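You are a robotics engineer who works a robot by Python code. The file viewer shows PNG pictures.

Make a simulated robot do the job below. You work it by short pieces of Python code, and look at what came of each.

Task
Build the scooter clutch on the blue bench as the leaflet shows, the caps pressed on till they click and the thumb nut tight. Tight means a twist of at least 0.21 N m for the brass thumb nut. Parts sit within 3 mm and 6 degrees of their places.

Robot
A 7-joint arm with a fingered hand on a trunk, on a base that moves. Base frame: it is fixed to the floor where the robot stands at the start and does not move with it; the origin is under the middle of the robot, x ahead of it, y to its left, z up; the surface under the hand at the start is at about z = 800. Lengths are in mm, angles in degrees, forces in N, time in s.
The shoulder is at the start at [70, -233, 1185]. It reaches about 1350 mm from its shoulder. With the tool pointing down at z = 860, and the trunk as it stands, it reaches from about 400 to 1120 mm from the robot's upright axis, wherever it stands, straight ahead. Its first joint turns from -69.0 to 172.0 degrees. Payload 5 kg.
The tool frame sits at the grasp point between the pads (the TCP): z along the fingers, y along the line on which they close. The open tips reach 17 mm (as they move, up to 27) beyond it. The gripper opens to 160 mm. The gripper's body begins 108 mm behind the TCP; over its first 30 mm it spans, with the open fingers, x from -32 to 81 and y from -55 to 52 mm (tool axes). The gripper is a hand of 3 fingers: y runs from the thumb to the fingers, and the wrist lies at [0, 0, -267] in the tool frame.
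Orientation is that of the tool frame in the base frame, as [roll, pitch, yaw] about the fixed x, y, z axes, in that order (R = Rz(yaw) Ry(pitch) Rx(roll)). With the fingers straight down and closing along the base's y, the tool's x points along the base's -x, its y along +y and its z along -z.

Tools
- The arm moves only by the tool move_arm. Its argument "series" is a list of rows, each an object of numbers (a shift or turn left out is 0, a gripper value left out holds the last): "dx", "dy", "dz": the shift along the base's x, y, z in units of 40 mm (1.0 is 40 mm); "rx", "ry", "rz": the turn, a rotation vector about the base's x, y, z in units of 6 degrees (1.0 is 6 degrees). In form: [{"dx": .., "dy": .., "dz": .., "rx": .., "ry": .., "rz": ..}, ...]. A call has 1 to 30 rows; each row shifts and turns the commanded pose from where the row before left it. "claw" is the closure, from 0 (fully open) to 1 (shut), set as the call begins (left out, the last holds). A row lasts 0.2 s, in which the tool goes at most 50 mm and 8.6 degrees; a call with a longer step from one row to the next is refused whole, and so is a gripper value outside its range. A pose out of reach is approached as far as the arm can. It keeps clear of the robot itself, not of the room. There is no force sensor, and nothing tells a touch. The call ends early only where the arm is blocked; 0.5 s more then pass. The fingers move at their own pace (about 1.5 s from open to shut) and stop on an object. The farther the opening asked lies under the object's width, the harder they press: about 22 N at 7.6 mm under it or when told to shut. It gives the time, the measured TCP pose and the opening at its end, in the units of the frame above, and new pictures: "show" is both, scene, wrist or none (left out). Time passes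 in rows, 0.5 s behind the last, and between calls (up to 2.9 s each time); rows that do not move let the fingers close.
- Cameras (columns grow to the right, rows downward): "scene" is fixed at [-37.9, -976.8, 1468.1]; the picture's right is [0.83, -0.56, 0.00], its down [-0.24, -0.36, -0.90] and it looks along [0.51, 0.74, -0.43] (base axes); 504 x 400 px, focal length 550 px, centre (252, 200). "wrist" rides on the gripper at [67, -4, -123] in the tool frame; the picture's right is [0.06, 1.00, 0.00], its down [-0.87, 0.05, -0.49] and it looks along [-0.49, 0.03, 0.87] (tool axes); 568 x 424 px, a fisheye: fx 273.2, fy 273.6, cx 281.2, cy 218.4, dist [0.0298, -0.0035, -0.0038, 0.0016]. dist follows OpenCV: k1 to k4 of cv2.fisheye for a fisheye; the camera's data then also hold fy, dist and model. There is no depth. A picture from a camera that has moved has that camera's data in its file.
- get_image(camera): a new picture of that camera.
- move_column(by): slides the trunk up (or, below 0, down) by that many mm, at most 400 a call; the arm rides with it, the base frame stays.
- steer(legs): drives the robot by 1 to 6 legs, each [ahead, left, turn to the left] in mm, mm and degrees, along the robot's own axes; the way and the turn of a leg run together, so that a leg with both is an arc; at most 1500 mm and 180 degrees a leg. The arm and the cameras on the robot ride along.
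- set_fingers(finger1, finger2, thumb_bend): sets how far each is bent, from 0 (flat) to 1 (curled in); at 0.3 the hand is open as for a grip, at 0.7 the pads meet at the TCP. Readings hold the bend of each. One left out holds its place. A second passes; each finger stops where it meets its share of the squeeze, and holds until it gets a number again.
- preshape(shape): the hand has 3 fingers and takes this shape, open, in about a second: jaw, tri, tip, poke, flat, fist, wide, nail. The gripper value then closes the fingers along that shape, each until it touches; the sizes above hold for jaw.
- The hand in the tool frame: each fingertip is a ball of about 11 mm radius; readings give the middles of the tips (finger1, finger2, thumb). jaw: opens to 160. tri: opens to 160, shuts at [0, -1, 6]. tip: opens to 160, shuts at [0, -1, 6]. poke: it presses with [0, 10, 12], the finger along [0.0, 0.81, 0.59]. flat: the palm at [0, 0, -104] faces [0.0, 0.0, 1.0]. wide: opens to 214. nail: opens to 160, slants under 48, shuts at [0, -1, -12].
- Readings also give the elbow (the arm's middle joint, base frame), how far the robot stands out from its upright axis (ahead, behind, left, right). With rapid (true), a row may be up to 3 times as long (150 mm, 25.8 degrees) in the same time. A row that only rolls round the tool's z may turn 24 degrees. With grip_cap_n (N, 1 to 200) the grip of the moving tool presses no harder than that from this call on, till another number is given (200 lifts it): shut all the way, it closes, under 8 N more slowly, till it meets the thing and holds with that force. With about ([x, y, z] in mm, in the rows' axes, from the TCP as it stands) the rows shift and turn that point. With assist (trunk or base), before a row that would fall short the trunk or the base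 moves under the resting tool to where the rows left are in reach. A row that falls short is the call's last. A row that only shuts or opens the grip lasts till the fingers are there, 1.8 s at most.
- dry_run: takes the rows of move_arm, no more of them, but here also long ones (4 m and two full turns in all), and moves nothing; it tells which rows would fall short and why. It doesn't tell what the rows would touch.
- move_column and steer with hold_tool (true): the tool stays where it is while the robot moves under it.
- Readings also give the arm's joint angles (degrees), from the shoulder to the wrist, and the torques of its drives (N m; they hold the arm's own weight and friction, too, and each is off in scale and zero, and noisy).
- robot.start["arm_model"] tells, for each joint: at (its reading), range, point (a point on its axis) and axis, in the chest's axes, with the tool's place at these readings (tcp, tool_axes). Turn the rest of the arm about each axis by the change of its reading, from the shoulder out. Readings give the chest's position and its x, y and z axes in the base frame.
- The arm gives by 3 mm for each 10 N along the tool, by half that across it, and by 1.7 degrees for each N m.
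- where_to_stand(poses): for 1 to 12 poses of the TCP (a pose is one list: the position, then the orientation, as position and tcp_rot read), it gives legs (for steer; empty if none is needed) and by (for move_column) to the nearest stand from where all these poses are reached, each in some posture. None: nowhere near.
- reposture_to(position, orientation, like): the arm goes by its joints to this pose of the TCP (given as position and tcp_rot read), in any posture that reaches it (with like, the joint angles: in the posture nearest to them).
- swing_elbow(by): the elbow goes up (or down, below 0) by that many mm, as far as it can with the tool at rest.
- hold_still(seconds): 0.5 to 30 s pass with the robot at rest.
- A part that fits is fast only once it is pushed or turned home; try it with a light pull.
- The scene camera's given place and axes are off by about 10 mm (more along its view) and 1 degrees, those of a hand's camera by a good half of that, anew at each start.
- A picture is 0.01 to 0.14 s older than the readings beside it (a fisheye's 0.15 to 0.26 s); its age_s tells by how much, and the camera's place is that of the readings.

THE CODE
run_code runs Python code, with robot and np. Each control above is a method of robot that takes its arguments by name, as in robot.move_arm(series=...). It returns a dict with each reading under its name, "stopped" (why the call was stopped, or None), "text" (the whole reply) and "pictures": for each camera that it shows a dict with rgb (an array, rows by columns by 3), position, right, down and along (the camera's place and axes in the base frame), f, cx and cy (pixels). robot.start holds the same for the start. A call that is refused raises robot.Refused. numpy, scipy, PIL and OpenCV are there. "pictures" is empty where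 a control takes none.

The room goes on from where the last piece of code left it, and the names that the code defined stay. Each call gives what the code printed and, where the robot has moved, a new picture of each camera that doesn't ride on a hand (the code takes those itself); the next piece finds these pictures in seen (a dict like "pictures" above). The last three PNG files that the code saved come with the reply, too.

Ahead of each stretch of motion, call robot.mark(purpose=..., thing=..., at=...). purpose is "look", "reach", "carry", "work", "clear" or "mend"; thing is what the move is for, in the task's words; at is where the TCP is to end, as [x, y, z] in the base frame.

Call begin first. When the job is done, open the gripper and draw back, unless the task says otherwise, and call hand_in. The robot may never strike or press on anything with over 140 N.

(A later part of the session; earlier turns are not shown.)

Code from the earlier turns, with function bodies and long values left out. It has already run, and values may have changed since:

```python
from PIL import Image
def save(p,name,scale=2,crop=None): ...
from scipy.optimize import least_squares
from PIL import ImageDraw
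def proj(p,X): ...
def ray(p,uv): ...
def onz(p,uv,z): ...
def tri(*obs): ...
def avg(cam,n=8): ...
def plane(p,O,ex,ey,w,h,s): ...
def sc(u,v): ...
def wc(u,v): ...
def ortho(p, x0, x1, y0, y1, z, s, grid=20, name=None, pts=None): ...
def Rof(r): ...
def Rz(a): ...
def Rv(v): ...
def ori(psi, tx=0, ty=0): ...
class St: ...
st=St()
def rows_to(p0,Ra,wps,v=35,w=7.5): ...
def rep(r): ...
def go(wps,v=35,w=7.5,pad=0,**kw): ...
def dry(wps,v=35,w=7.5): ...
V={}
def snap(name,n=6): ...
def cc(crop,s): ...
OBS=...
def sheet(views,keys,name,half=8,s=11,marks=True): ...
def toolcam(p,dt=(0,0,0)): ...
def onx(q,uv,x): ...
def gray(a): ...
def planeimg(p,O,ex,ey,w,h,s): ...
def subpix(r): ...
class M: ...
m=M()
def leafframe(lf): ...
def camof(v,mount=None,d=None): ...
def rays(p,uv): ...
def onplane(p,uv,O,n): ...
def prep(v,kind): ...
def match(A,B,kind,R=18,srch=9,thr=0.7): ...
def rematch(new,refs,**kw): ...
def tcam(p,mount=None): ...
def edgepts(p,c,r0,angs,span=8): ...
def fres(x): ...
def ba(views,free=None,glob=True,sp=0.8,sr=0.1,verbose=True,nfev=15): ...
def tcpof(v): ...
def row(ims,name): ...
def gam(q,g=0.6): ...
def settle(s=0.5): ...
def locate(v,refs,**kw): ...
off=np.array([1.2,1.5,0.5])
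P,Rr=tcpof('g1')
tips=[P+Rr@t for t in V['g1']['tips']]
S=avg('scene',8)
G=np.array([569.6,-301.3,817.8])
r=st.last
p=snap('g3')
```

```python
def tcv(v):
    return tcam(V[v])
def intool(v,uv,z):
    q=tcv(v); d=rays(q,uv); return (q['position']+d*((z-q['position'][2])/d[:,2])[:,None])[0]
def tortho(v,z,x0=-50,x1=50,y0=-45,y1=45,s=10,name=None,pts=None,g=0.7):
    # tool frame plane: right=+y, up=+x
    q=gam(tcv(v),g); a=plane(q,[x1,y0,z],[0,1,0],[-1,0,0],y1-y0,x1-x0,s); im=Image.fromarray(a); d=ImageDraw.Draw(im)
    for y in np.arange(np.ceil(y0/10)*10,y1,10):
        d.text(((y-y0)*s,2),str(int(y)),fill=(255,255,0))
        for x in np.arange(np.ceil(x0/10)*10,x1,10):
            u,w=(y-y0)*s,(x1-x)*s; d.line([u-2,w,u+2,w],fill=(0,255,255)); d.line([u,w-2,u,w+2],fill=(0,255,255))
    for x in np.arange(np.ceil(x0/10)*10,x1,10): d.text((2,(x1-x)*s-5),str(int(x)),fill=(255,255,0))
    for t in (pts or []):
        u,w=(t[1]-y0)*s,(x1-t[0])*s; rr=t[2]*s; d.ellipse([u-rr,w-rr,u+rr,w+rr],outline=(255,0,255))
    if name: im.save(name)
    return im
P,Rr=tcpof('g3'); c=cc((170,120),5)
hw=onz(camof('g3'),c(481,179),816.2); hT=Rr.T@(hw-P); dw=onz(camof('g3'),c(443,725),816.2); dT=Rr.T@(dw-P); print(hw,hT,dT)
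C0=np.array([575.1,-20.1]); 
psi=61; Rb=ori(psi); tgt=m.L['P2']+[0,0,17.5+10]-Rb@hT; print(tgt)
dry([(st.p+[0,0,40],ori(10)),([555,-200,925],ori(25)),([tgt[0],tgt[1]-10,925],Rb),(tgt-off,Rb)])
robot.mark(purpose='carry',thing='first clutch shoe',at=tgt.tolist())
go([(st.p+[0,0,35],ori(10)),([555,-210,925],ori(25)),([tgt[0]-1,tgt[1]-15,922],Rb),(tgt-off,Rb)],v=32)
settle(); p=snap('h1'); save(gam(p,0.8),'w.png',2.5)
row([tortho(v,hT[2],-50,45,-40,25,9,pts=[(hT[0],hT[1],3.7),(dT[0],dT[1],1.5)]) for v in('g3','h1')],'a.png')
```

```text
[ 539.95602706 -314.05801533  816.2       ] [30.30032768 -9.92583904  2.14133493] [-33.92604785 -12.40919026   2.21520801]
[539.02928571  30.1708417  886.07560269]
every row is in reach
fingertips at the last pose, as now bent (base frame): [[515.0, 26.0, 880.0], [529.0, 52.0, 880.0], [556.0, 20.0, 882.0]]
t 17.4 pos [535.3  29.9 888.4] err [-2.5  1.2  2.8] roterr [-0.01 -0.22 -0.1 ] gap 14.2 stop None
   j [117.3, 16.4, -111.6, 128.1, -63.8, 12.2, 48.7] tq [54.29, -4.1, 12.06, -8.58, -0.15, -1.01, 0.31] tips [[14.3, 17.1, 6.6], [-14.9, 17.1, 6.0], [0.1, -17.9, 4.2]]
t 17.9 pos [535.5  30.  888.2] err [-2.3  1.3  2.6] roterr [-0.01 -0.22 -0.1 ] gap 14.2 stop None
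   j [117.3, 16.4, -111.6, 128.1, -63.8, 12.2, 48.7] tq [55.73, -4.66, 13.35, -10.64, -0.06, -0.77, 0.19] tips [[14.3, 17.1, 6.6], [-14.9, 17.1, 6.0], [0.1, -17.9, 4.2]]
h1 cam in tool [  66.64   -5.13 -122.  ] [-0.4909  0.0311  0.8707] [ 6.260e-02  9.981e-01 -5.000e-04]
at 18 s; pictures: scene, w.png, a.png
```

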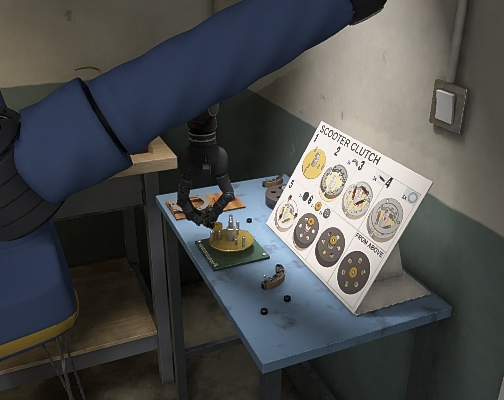

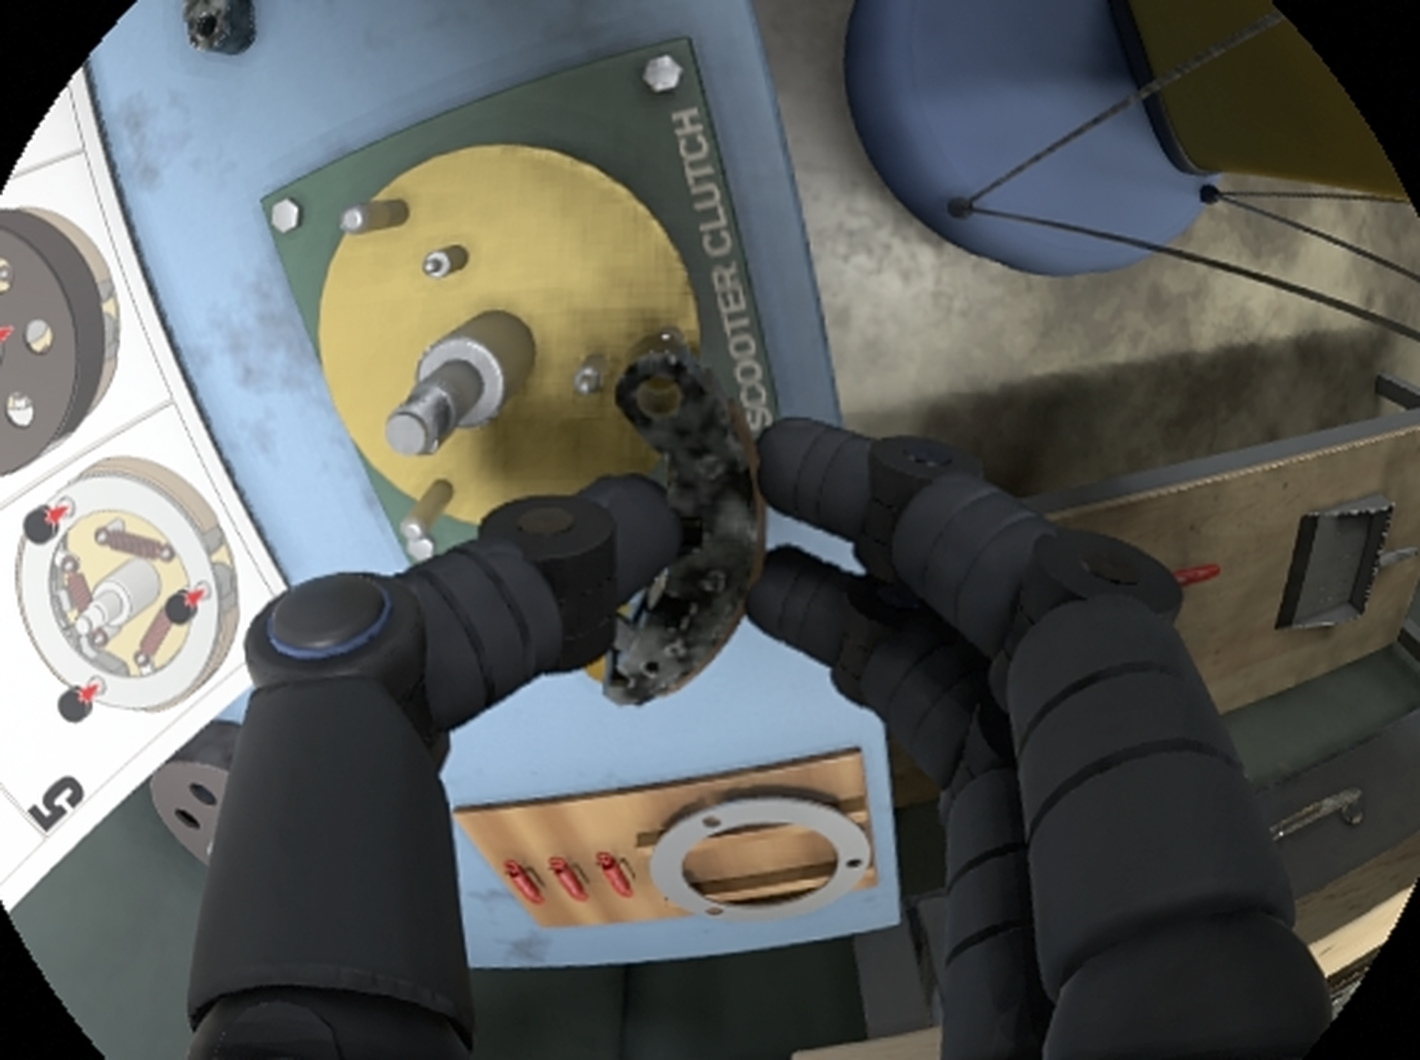

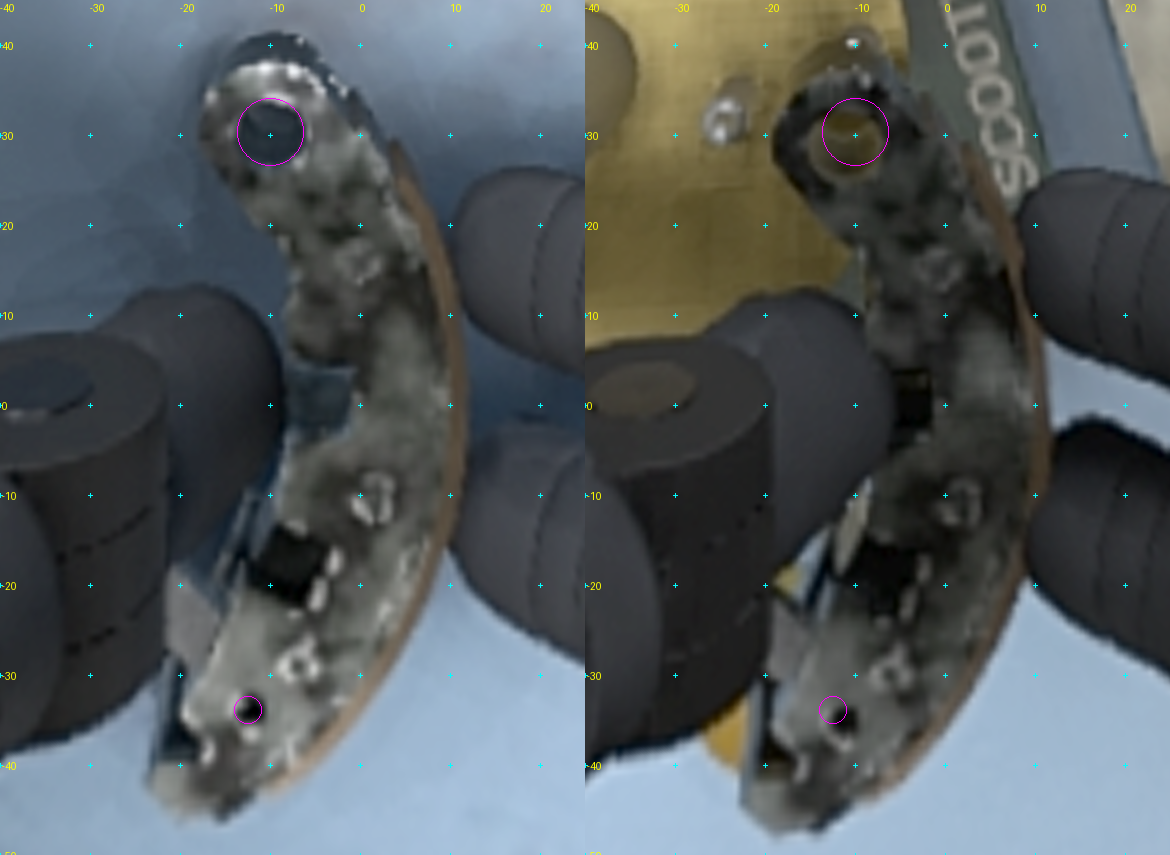

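```python
locate('h1',['v0','v1','v2'],srch=12)
def predict(v,keys):
    OBS[v]={k:proj(camof(v),m.L[k]) for k in keys}
predict('h1',['b1','b3','b4','P3','P1','S','Q3','Q2'])
sheet(['h1'],['b1','b3','b4','S'],'a.png',14,12); sheet(['h1'],['P3','P1','Q3','Q2'],'b.png',10,16)
row([tortho('h1',hT[2],15,50,-30,10,20,g=0.5),tortho('g3',hT[2],15,50,-30,10,20,g=0.6)],'c.png')
```

```text
{('h1', 'v0', 't'): 15, ('h1', 'v1', 't'): 10, ('h1', 'v2', 't'): 13, ('h1', 'v0', 'l'): 10, ('h1', 'v1', 'l'): 10, ('h1', 'v2', 'l'): 10}
h1 d [ 0.41 -1.68 -0.33  0.01  0.08  0.12] sd [0.19 0.15 0.19 0.02 0.05 0.02] | tcp-cmd [-1.17 -0.35  1.31] [ 0.08 -0.08 -0.  ]
{'h1-v0t': (15, 0.09), 'h1-v1t': (10, 0.12), 'h1-v2t': (13, 0.07), 'h1-v0l': (10, 0.05), 'h1-v1l': (10, 0.06), 'h1-v2l': (10, 0.05)}
at 18 s; pictures: a.png, b.png, c.png
```

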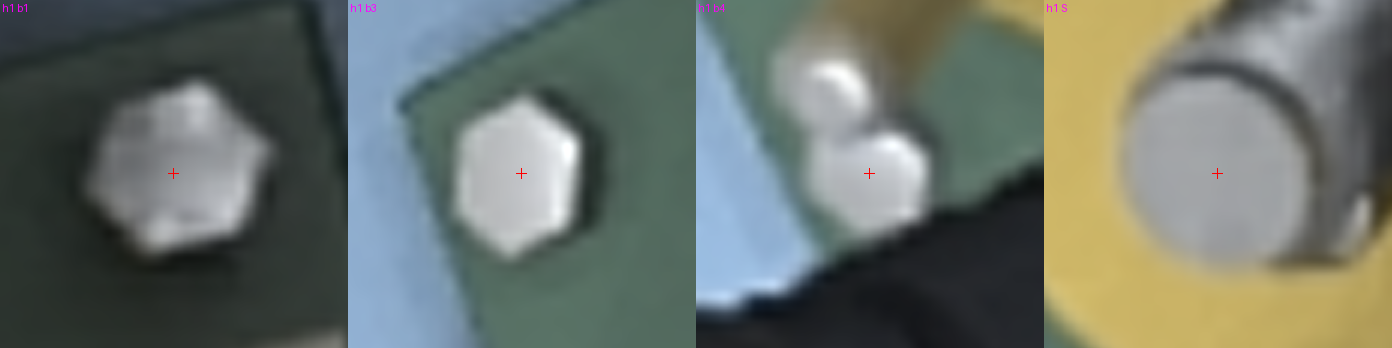

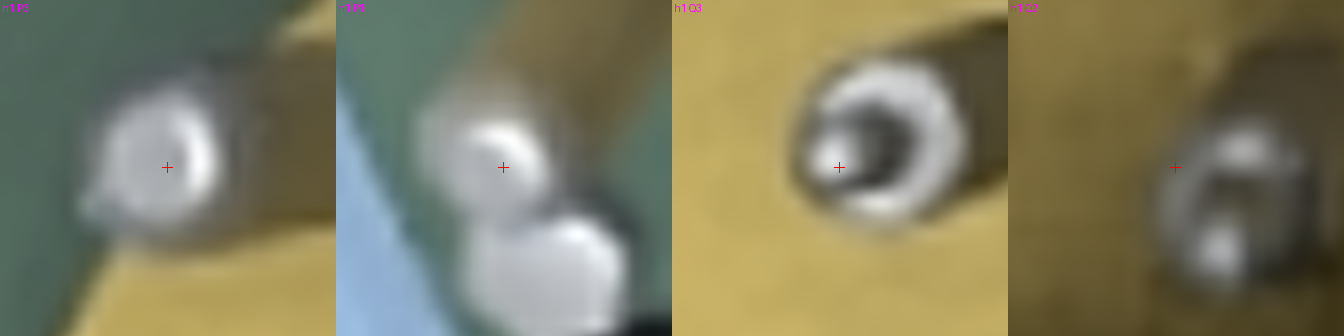

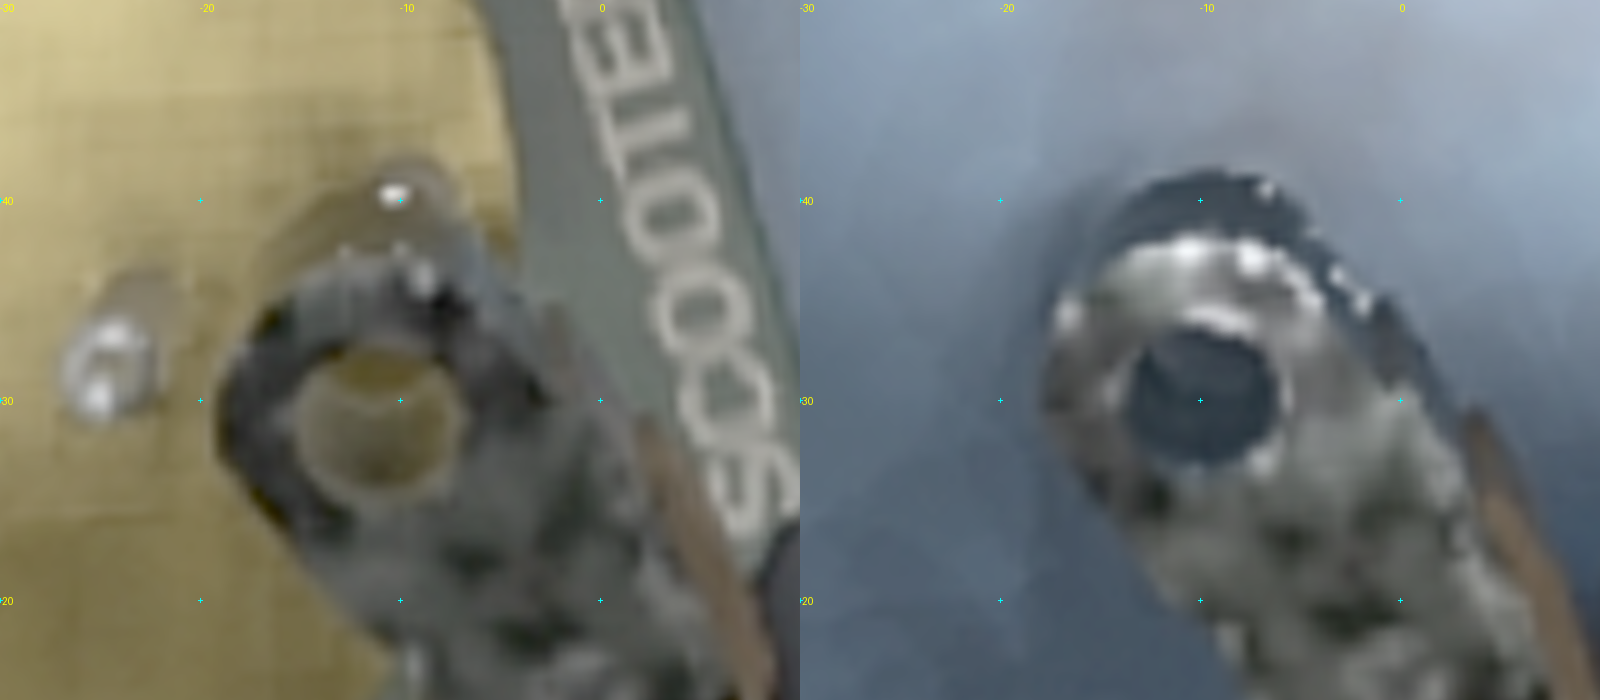

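```python
def nudge(v,s,**kw):
    for k,d in kw.items():
        if d is None: OBS[v].pop(k,None)
        else: OBS[v][k]=OBS[v][k]+np.array(d)/s
nudge('h1',12,b1=(5,-3),b3=(-4,3),b4=None,S=(-2,-1)); nudge('h1',16,P3=(-10,-7),P1=(-6,0),Q3=(-8,-6),Q2=(44,80))
rematch(['g2'],['v1','v2','v3b'])
vs=['v0','v1','v2','v3b','g2','h1']; ba(vs,verbose=True); print({k:v.round(1) for k,v in m.L.items()})
hB=np.array([28.8,-11.0,19.6])
P,Rr=tcpof('h1'); print('hole bottom',P+Rr@hB,'pin',m.L['P2'])
```

```text
{('g2', 'v1', 't'): 10, ('g2', 'v2', 't'): 13, ('g2', 'v3b', 't'): 17, ('g2', 'v1', 'l'): 9, ('g2', 'v2', 'l'): 4, ('g2', 'v3b', 'l'): 8}
v0 d [-0.36  0.56  0.2  -0.04  0.03  0.04] sd [0.59 0.56 0.45 0.05 0.05 0.04] | tcp-cmd [ 1.07  0.36 -1.04] [-0.05  0.03 -0.  ]
v1 d [ 0.15 -0.25  0.32  0.01 -0.02 -0.08] sd [0.42 0.41 0.34 0.04 0.05 0.04] | tcp-cmd [ 0.05  2.04 -0.88] [0.13 0.1  0.  ]
v2 d [ 0.39 -0.03 -0.53 -0.    0.04 -0.07] sd [0.39 0.38 0.34 0.04 0.05 0.04] | tcp-cmd [ 2.26 -0.14 -0.9 ] [ 0.24 -0.04  0.08]
v3b d [-0.73  0.52  0.76  0.03 -0.01  0.02] sd [0.56 0.53 0.36 0.04 0.05 0.04] | tcp-cmd [0.79 1.99 0.96] [-0.15 -0.01  0.08]
g2 d [ 0.49 -0.04 -0.57 -0.   -0.05  0.  ] sd [0.52 0.5  0.38 0.05 0.05 0.04] | tcp-cmd [ 2.83 -0.88  0.67] [ 0.02 -0.03  0.03]
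h1 d [ 0.09 -0.73 -0.17  0.01  0.05  0.09] sd [0.58 0.57 0.37 0.05 0.06 0.04] | tcp-cmd [-1.4   0.59  1.49] [ 0.08 -0.11 -0.03]
mount [ 0.2  -1.63  3.   -0.52 -0.18  0.39] [0.54 0.54 1.   0.05 0.05 0.12] zt 798.76 1.15 leaf [-1.54  0.51  4.46]
{'v0-v1t': (29, 0.11), 'v0-v2t': (21, 0.09), 'v1-v2t': (25, 0.11), 'v0-v1l': (27, 0.04), 'v0-v2l': (31, 0.04), 'v1-v2l': (20, 0.02), 'v3b-v0t': (12, 0.11), 'v3b-v1t': (14, 0.07), 'v3b-v2t': (15, 0.11), 'v3b-v0l': (6, 0.08), 'v3b-v1l': (8, 0.02), 'v3b-v2l': (1, 0.04), 'g2-v1t': (10, 0.05), 'g2-v2t': (13, 0.12), 'g2-v3bt': (17, 0.05), 'g2-v1l': (9, 0.05), 'g2-v2l': (4, 0.05), 'g2-v3bl': (8, 0.05), 'h1-v0t': (15, 0.09), 'h1-v1t': (10, 0.12), 'h1-v2t': (13, 0.08), 'h1-v0l': (10, 0.05), 'h1-v1l': (10, 0.05), 'h1-v2l': (10, 0.05), 'v0': {'b1': [-0.1, -0.2], 'b2': [0.0, -0.1], 'b3': [-0.0, 0.2], 'b4': [-0.2, 0.0], 'P2': [-0.0, 0.1], 'P3': [-0.3, -0.2], 'P1': [-0.1, 0.1], 'S': [-0.0, -0.4]}, 'v1': {'b1': [0.2, 0.0], 'b2': [-0.1, 0.1], 'b3': [0.1, -0.0], 'b4': [0.3, -0.2], 'P2': [-0.1, 0.6], 'P3': [0.2, 0.3], 'P1': [-0.1, -0.1], 'Q3': [-0.0, 0.0], 'Q1': [-0.2, -0.1], 'S': [0.0, 0.1]}, 'v2': {'b1': [-0.1, -0.3], 'b2': [0.1, -0.0], 'b3': [-0.0, 0.2], 'b4': [-0.0, 0.2], 'P2': [0.2, -0.4], 'P3': [-0.5, 0.0], 'P1': [0.1, 0.1], 'Q2': [-0.1, -0.1], 'Q3': [-0.4, 0.0], 'Q1': [0.3, 0.1], 'S': [-0.1, 0.0]}, 'h1': {'b1': [-0.2, 0.1], 'b3': [0.2, -0.1], 'P3': [0.2, 0.1], 'P1': [0.2, 0.0], 'S': [0.0, 0.0], 'Q3': [0.1, 0.1], 'Q2': [-0.0, 0.1]}}
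{'b1': array([503.2, -66. , 810.3]), 'b2': array([528.3,  51.3, 810.3]), 'b3': array([620.2, -91.2, 810.3]), 'b4': array([645.3,  26.1, 810.3]), 'P2': array([ 5.324e+02, -7.000e-01,  8.568e+02]), 'P3': array([579.2, -65.9, 856.8]), 'P1': array([611.7,   7.3, 856.8]), 'Q3': array([571.2, -46.7, 851. ]), 'Q1': array([599. ,  -9.3, 851. ]), 'S': array([574.3, -19.8, 895.5]), 'Q2': array([552.9,  -3.5, 851. ])}
hole bottom [532.1084912   -1.23307091 867.41889651] pin [ 5.32371466e+02 -6.81374343e-01  8.56804863e+02]
at 18 s; pictures: none, as the robot has not moved
```

```python
np.set_printoptions(suppress=True,linewidth=160)
def look(v,refs,wait=0.5,n=6,**kw):
    if wait: settle(wait)
    p=avg('wrist',n); p['tcp']=np.array(st.last['position']); p['R']=Rof(st.last['tcp_rot']); p['cp']=st.p.copy(); p['cR']=st.R.copy()
    p['tips']=np.array(st.last['fingertips']); p['j']=st.last['joint angles']; p['tq']=st.last['joint torques']; V[v]=p
    m.d.pop(v,None); OBS.pop(v,None)
    for k in [k for k in m.pairs if v in k[:2]]: del m.pairs[k]
    locate(v,refs,**kw); return tcpof(v)
robot.mark(purpose='carry',thing='first clutch shoe',at=(st.p+[0.3,0.5,-8]).tolist())
go((st.p+[0.3,0.5,-8],st.R),v=8)
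P,Rr=look('h2',['v0','v1','v2','h1']); print('hole bottom',P+Rr@hB-m.L['P2'])
def overlay(v,pts,z,**kw):
    P,Rr=tcpof(v); q=tcv(v); out=[]
    for X,r in pts:
        t=Rr.T@(X-P); k=(z-q['position'][2])/(t[2]-q['position'][2]); u=q['position']+(t-q['position'])*k; out.append((u[0],u[1],r*k))
    return tortho(v,z,pts=out,**kw)
overlay('h2',[(m.L['P2'],2.2)],2.14,x0=15,x1=50,y0=-30,y1=10,s=20,g=0.5,name='c.png')
```

```text
t 18.6 pos [536.   30.2 878.5] err [-2.1  1.   0.9] roterr [ 0.04 -0.14 -0.1 ] gap 14.2 stop None
   j [116.6, 16.2, -112.0, 127.9, -63.8, 11.5, 48.5] tq [57.54, -4.09, 14.95, -9.09, -0.06, -1.04, -0.07] tips [[14.3, 17.1, 6.6], [-14.9, 17.1, 6.0], [0.1, -17.9, 4.2]]
t 19.1 pos [536.   30.2 878.9] err [-2.1  1.   1.3] roterr [ 0.04 -0.14 -0.1 ] gap 14.2 stop None
   j [116.6, 16.2, -112.0, 127.9, -63.8, 11.4, 48.5] tq [56.09, -2.94, 14.13, -8.58, -0.23, -0.84, 0.16] tips [[14.3, 17.1, 6.6], [-14.9, 17.1, 6.0], [0.1, -17.9, 4.2]]
{('h2', 'v0', 't'): 13, ('h2', 'v1', 't'): 10, ('h2', 'v2', 't'): 11, ('h2', 'h1', 't'): 14, ('h2', 'v0', 'l'): 9, ('h2', 'v1', 'l'): 9, ('h2', 'v2', 'l'): 9, ('h2', 'h1', 'l'): 9}
h2 d [ 0.93 -0.49 -0.08  0.01  0.02  0.06] sd [0.21 0.13 0.23 0.02 0.06 0.02] | tcp-cmd [-1.09  0.4   1.47] [ 0.07 -0.1  -0.02]
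{'h2-v0t': (13, 0.07), 'h2-v1t': (10, 0.11), 'h2-v2t': (11, 0.08), 'h2-h1t': (14, 0.05), 'h2-v0l': (9, 0.04), 'h2-v1l': (9, 0.04), 'h2-v2l': (9, 0.04), 'h2-h1l': (9, 0.01)}
hole bottom [ 0.34968402 -0.24257641  2.59420179]
at 19 s; pictures: scene, c.png
```

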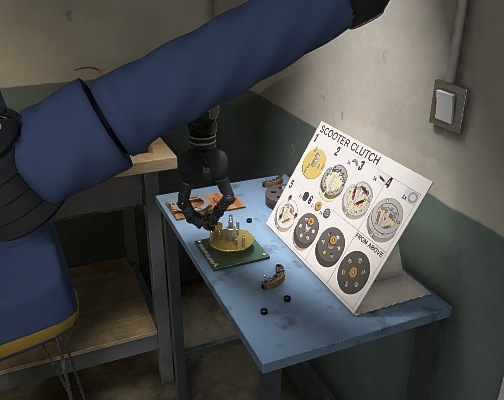

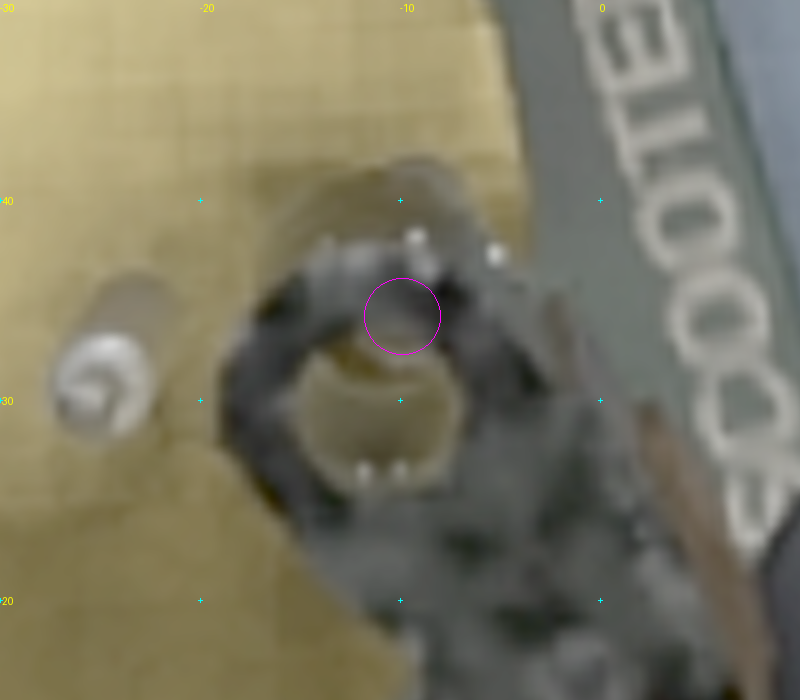

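```python
robot.mark(purpose='carry',thing='first clutch shoe',at=(st.p+[0,0.5,-29]).tolist())
go([(st.p+[-0.1,0.5,-1],st.R),(st.p+[-0.1,0.5,-12],st.R)],v=4)
P,Rr=look('h3',['v0','v1','v2','h1'],wait=0); print('hole bottom',P+Rr@hB-m.L['P2'])
overlay('h3',[(m.L['P2'],2.2)],2.14,x0=-50,x1=50,y0=-35,y1=20,s=11,g=0.5,name='c.png')
```

```text
t 20.2 pos [536.6  31.5 867.9] err [-1.4  1.8  2.3] roterr [ 0.17 -0.1  -0.3 ] gap 14.8 stop None
   j [115.5, 15.9, -112.5, 127.6, -63.6, 10.2, 48.5] tq [57.22, -2.53, 13.75, -8.18, -0.46, -1.63, 0.07] tips [[14.3, 17.1, 6.6], [-14.9, 17.1, 6.0], [0.1, -17.9, 4.2]]
{('h3', 'v0', 't'): 11, ('h3', 'v1', 't'): 8, ('h3', 'v2', 't'): 8, ('h3', 'h1', 't'): 11, ('h3', 'v0', 'l'): 8, ('h3', 'v1', 'l'): 8, ('h3', 'v2', 'l'): 8, ('h3', 'h1', 'l'): 9}
h3 d [ 0.49  0.31  2.58 -0.07  0.05  0.29] sd [0.17 0.14 0.19 0.02 0.05 0.02] | tcp-cmd [-0.45  1.06  3.02] [-0.03 -0.09 -0.1 ]
{'h3-v0t': (11, 0.1), 'h3-v1t': (8, 0.1), 'h3-v2t': (8, 0.11), 'h3-h1t': (11, 0.05), 'h3-v0l': (8, 0.04), 'h3-v1l': (8, 0.03), 'h3-v2l': (8, 0.03), 'h3-h1l': (9, 0.04)}
hole bottom [ 0.84416286  0.88877501 -7.80193126]
at 20 s; pictures: scene, c.png
```

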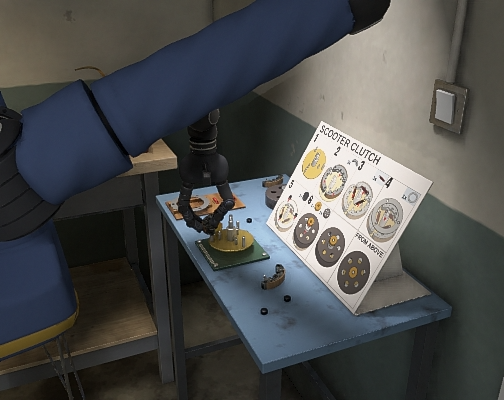

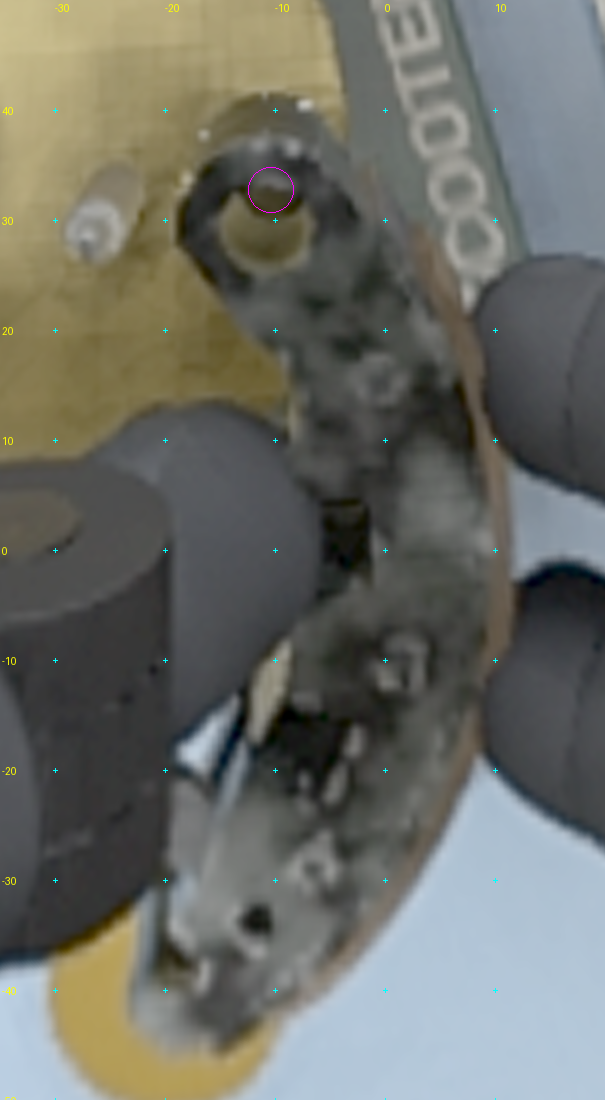

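```python
P,Rr=look('h3',['v0','v1','v2','h1']); print('hole bottom',P+Rr@hB-m.L['P2'])
row([overlay(v,[(m.L['P2'],2.2)],2.14,x0=-50,x1=50,y0=-35,y1=20,s=11,g=0.5) for v in ('h2','h3')],'c.png')
S=avg('scene',8); save(gam(S),'s.png',12,(170,190,270,270))
```

```text
t 20.7 pos [536.6  31.5 868.1] err [-1.4  1.8  2.5] roterr [ 0.17 -0.1  -0.3 ] gap 14.8 stop None
   j [115.5, 15.9, -112.5, 127.7, -63.6, 10.2, 48.5] tq [56.66, -2.82, 13.36, -9.42, -0.51, -1.23, 0.23] tips [[14.3, 17.1, 6.6], [-14.9, 17.1, 6.0], [0.1, -17.9, 4.2]]
{('h3', 'v0', 't'): 11, ('h3', 'v1', 't'): 8, ('h3', 'v2', 't'): 9, ('h3', 'h1', 't'): 11, ('h3', 'v0', 'l'): 7, ('h3', 'v1', 'l'): 7, ('h3', 'v2', 'l'): 8, ('h3', 'h1', 'l'): 7}
h3 d [ 0.19  0.03  0.46 -0.03  0.09  0.23] sd [0.16 0.13 0.17 0.02 0.04 0.02] | tcp-cmd [-0.81  0.84  1.09] [ 0.05 -0.09 -0.15]
{'h3-v0t': (11, 0.04), 'h3-v1t': (8, 0.1), 'h3-v2t': (9, 0.08), 'h3-h1t': (11, 0.05), 'h3-v0l': (7, 0.04), 'h3-v1l': (7, 0.04), 'h3-v2l': (8, 0.04), 'h3-h1l': (7, 0.03)}
hole bottom [ 0.45995736  0.70094269 -9.77816892]
at 21 s; pictures: scene, c.png, s.png
```

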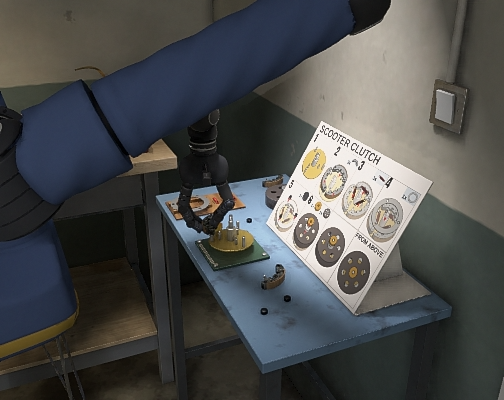

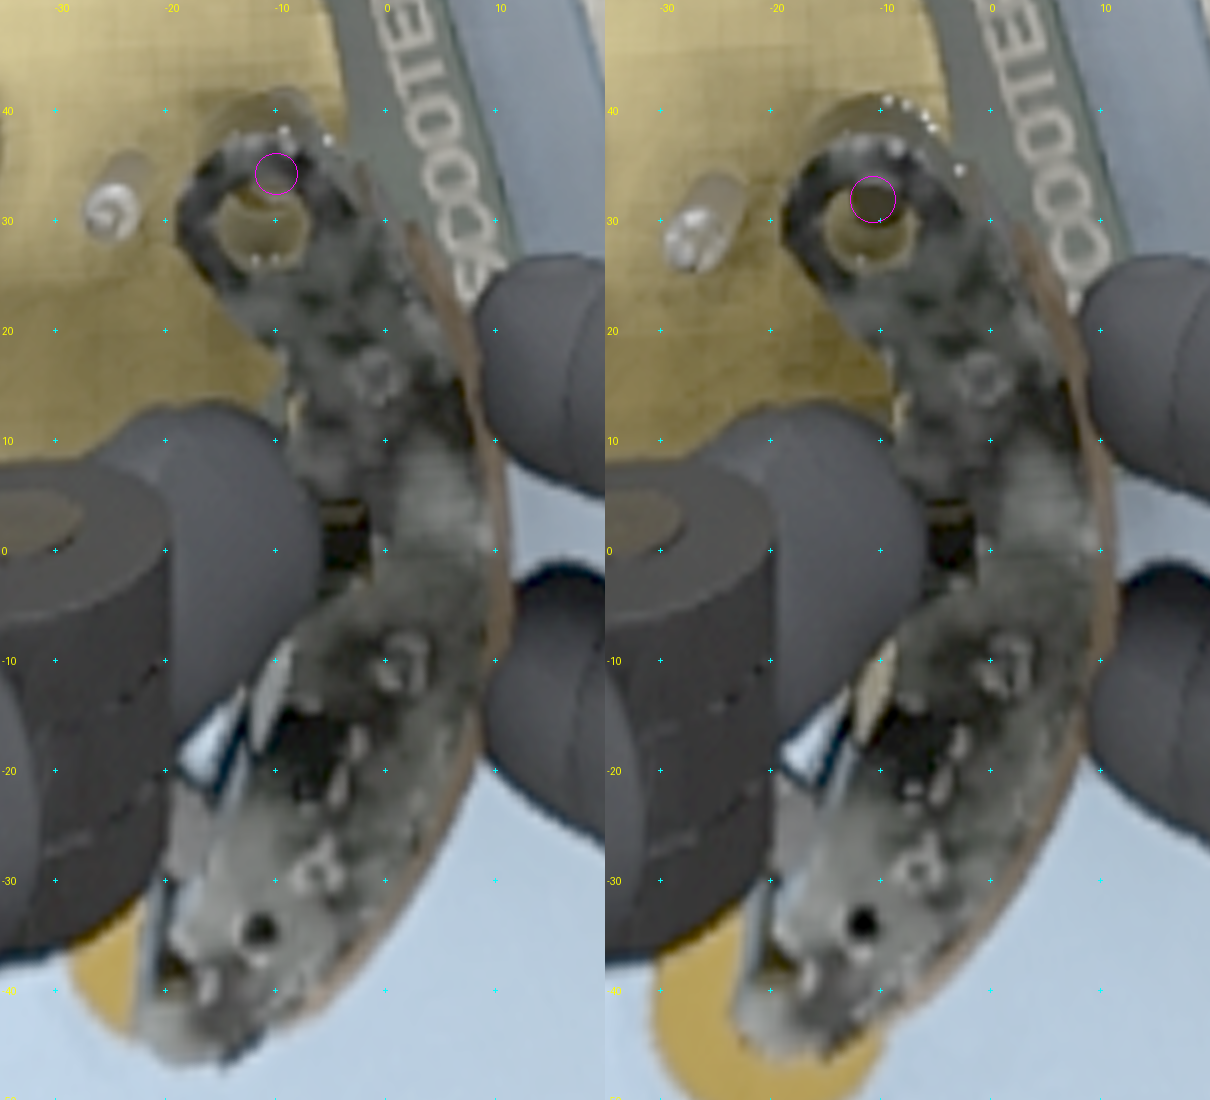

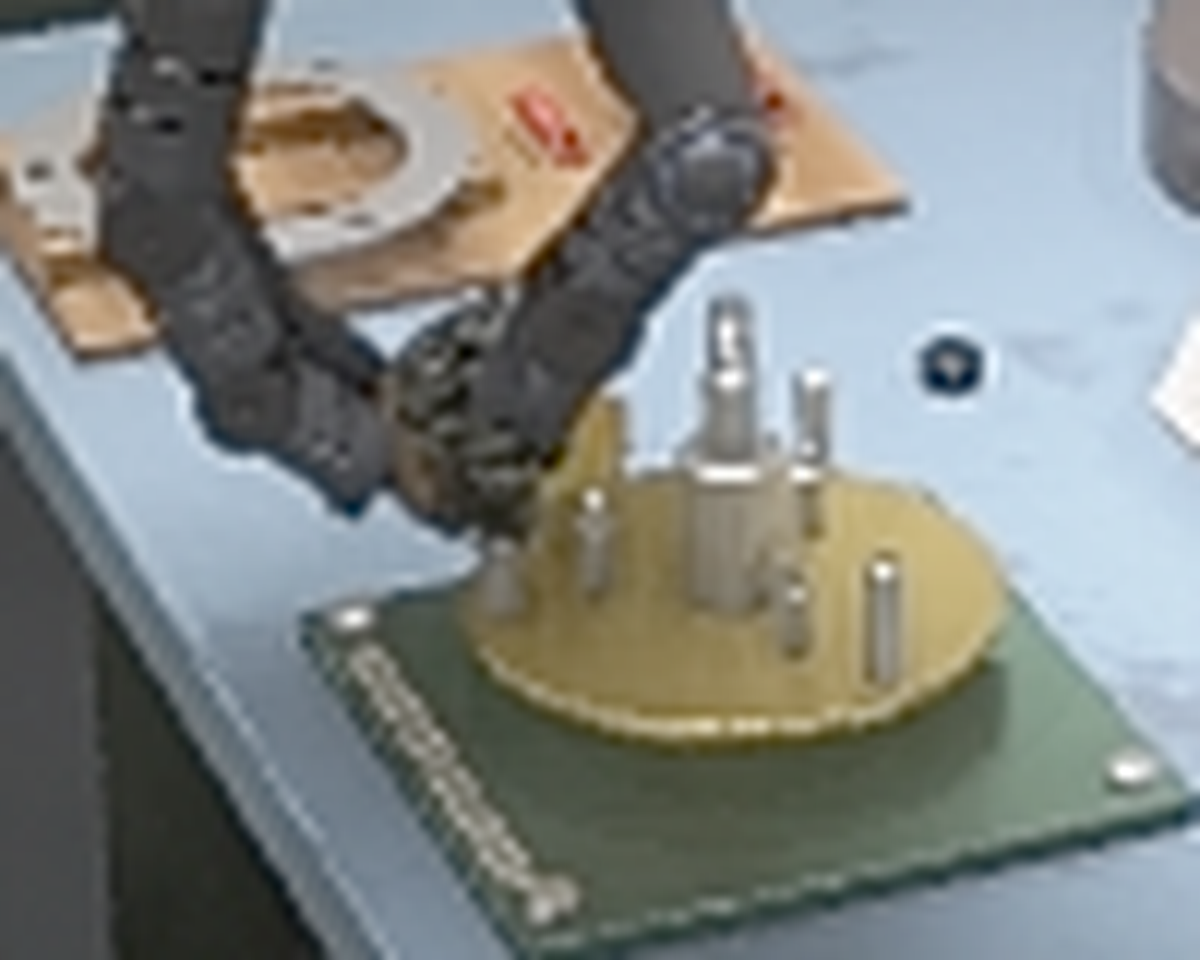

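```python
go((st.p+[0.2,0.3,-17.0],st.R),v=5)
P,Rr=look('h4',['v0','v1','v2','h1']); print('hole bottom',P+Rr@hB)
overlay('h4',[(m.L['P2'],2.2)],2.14,x0=-50,x1=50,y0=-45,y1=20,s=11,g=0.5,name='c.png')
save(gam(V['h4'],0.6),'w.png',2.5)
q=tcv('g3')
for n,uv,xs in [('thumb k2',c(222,440),(10,13)),('f1 k2',c(1030,313),(24,27))]:
    print(n,[onx(q,np.array(uv),x).round(1) for x in xs])
q=tcv('h1')
for n,uv,xs in [('thumb k1',(328,612),(15,18)),('thumb k2',(546,520),(11,14)),('f1 k1',(1110,567),(26,29)),('f1 k2',(926,457),(24,27))]:
    print(n,[onx(q,np.array(uv)/2.5,x).round(1) for x in xs])
```

```text
t 21.8 pos [536.8  30.3 850.4] err [-1.4  0.3  1.8] roterr [ 0.13 -0.18 -0.3 ] gap 14.9 stop None
   j [114.5, 15.4, -113.7, 127.5, -62.9, 8.5, 48.4] tq [53.84, -3.73, 10.93, -7.97, -0.65, -1.33, 0.25] tips [[14.3, 17.1, 6.6], [-14.9, 17.1, 6.0], [0.1, -17.9, 4.2]]
t 22.3 pos [536.9  30.2 850.4] err [-1.3  0.2  1.8] roterr [ 0.13 -0.18 -0.3 ] gap 14.9 stop None
   j [114.5, 15.4, -113.7, 127.5, -62.9, 8.5, 48.4] tq [55.66, -4.01, 10.42, -7.94, -0.81, -1.73, 0.12] tips [[14.3, 17.1, 6.6], [-14.9, 17.1, 6.0], [0.1, -17.9, 4.2]]
{('h4', 'v0', 't'): 9, ('h4', 'v1', 't'): 6, ('h4', 'v2', 't'): 8, ('h4', 'h1', 't'): 10, ('h4', 'v0', 'l'): 5, ('h4', 'v1', 'l'): 5, ('h4', 'v2', 'l'): 6, ('h4', 'h1', 'l'): 6}
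h4 d [ 0.4  -1.3   1.18  0.01 -0.    0.09] sd [0.21 0.15 0.26 0.03 0.07 0.03] | tcp-cmd [-0.52  0.34  2.04] [ 0.03 -0.2  -0.18]
{'h4-v0t': (9, 0.04), 'h4-v1t': (6, 0.12), 'h4-v2t': (8, 0.09), 'h4-h1t': (10, 0.03), 'h4-v0l': (5, 0.05), 'h4-v1l': (5, 0.03), 'h4-v2l': (6, 0.06), 'h4-h1l': (6, 0.02)}
hole bottom [533.3362666   -0.18836228 830.98129396]
thumb k2 [array([ 10. , -32. , -12.1]), array([ 13. , -30.6, -17.7])]
f1 k2 [array([24. , 41.9, -5.6]), array([ 27. ,  38.6, -13.5])]
thumb k1 [array([ 15. , -53.4, -50.9]), array([ 18. , -50.6, -54.8])]
thumb k2 [array([ 11. , -29.5, -14.2]), array([ 14. , -28.2, -19.8])]
f1 k1 [array([ 26. ,  54.2, -48.1]), array([ 29. ,  49.9, -53.3])]
f1 k2 [array([24. , 38.9, -6.9]), array([ 27. ,  35.8, -14.8])]
at 22 s; pictures: scene, c.png, w.png
```

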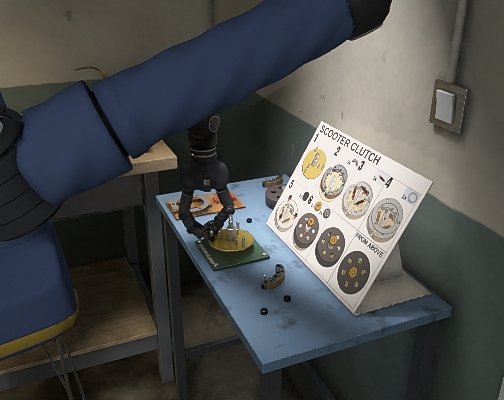

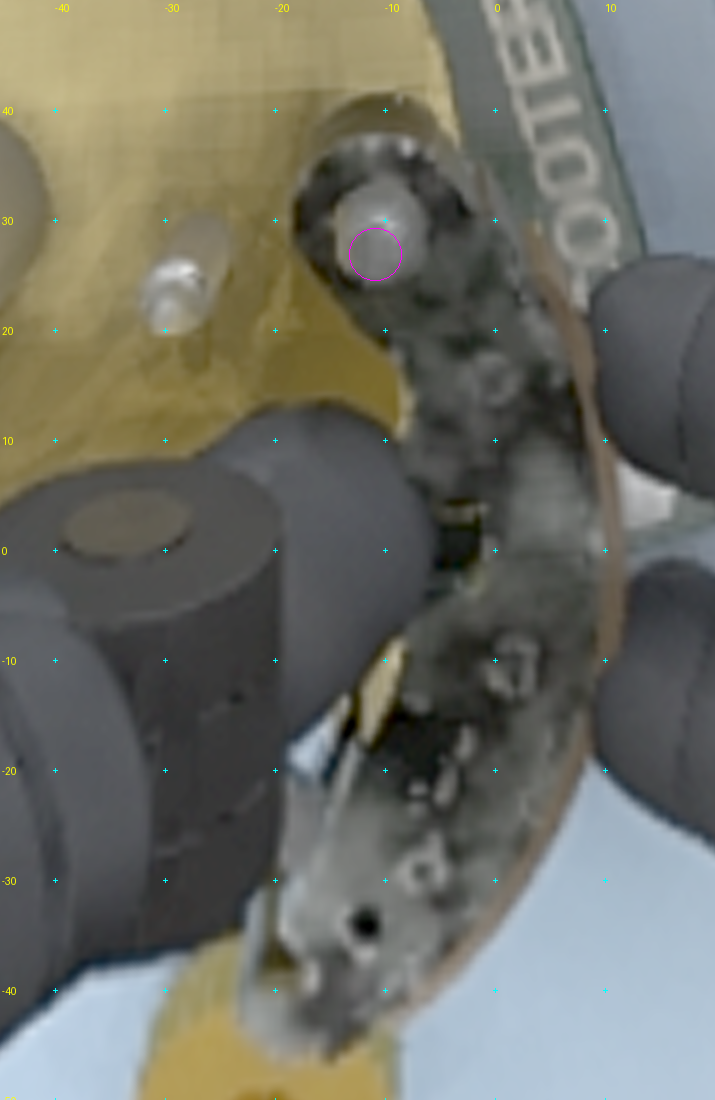

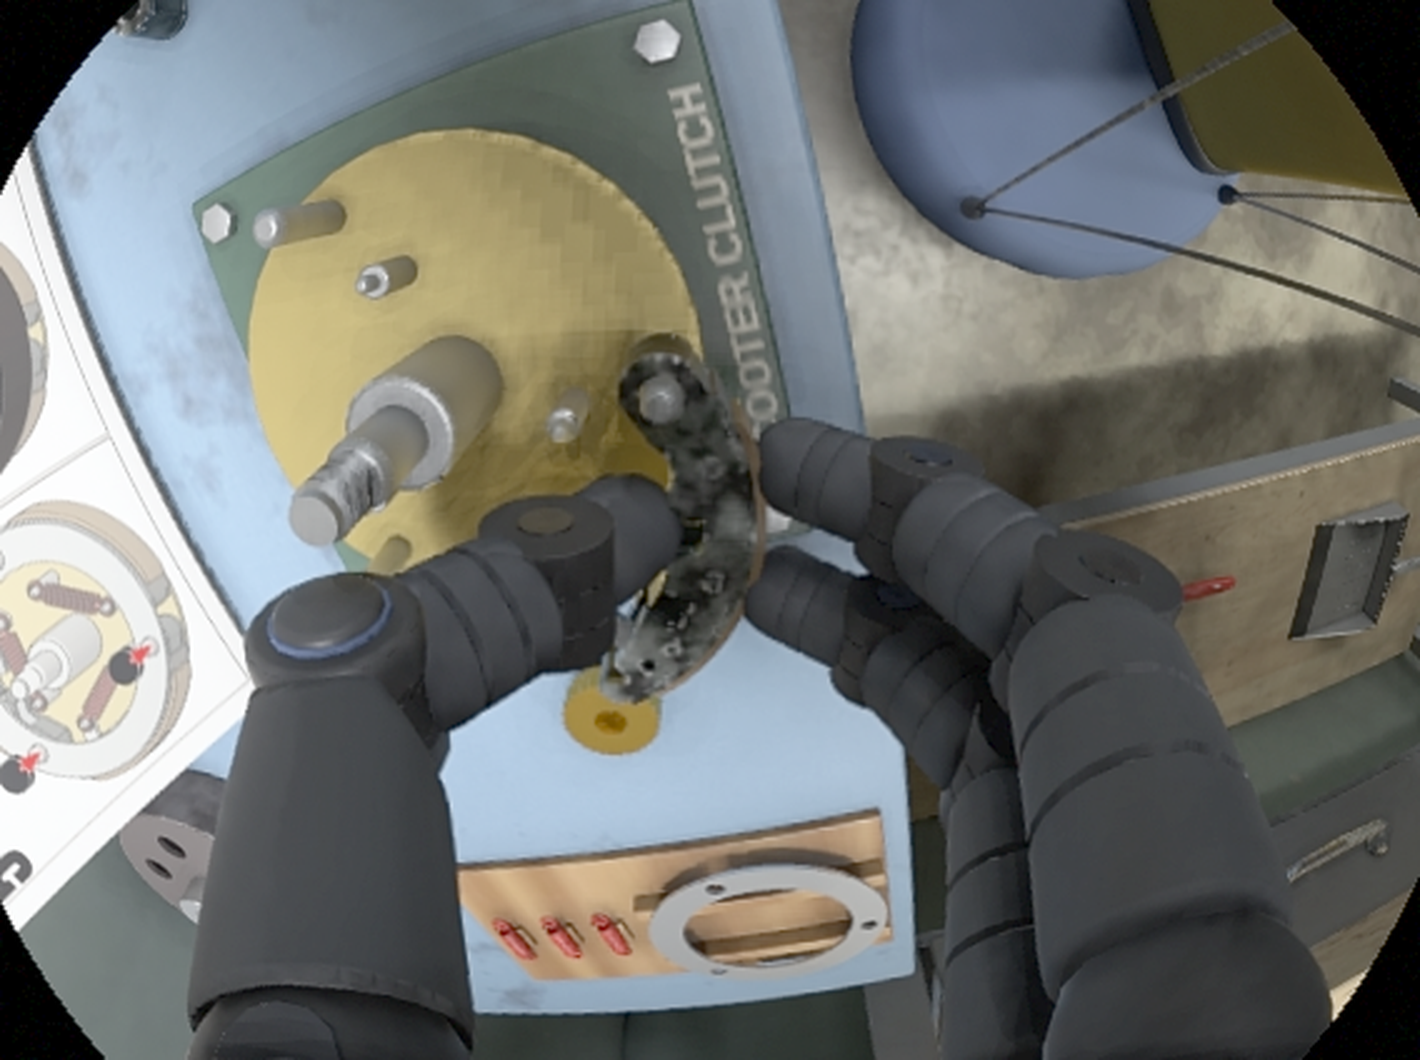

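```python
O,e1,e2,nn=leafframe(m.leaf); OL=O-e2*290
def leafimg(v,u0,u1,w0,w1,s): 
    return Image.fromarray(plane(camof(v),OL+e1*u0+e2*w0,e1,e2,u1-u0,w1-w0,s))
row([leafimg('h1',10,110,170,280,8),leafimg('v2',10,110,170,280,8)],'a.png')
row([leafimg('v1',205,310,35,145,8),leafimg('v1',10,110,35,145,8)],'b.png')
# lining circle
q=camof('g2'); im=plane(q,[630,-270,816.3],[0,-1,0],[-1,0,0],75,110,10).astype(float)
pts=[]
for x in np.arange(546,611,2.):
    rowv=im[int((630-x)*10)]; br=rowv[:,0]-rowv[:,2]; i=np.argmax(br); j=i
    base=br[max(i-40,0)]
    while br[j]>(br[i]+base)/2: j-=1
    pts.append((x,-270-j/10))
pts=np.array(pts); r=least_squares(lambda c: np.hypot(*(pts-c[:2]).T)-c[2],[575,-345,55],loss='soft_l1',f_scale=0.2); print(r.x,np.std(r.fun))
row([ortho(gam(q),525,625,-335,-280,816.3,10,10),ortho(gam(q),575,615,-335,-300,813.6,25,5)],'c.png')
```

```text
[ 576.32144928 -346.20015619   57.55612318] 0.0941031929435797
at 22 s; pictures: a.png, b.png, c.png
```

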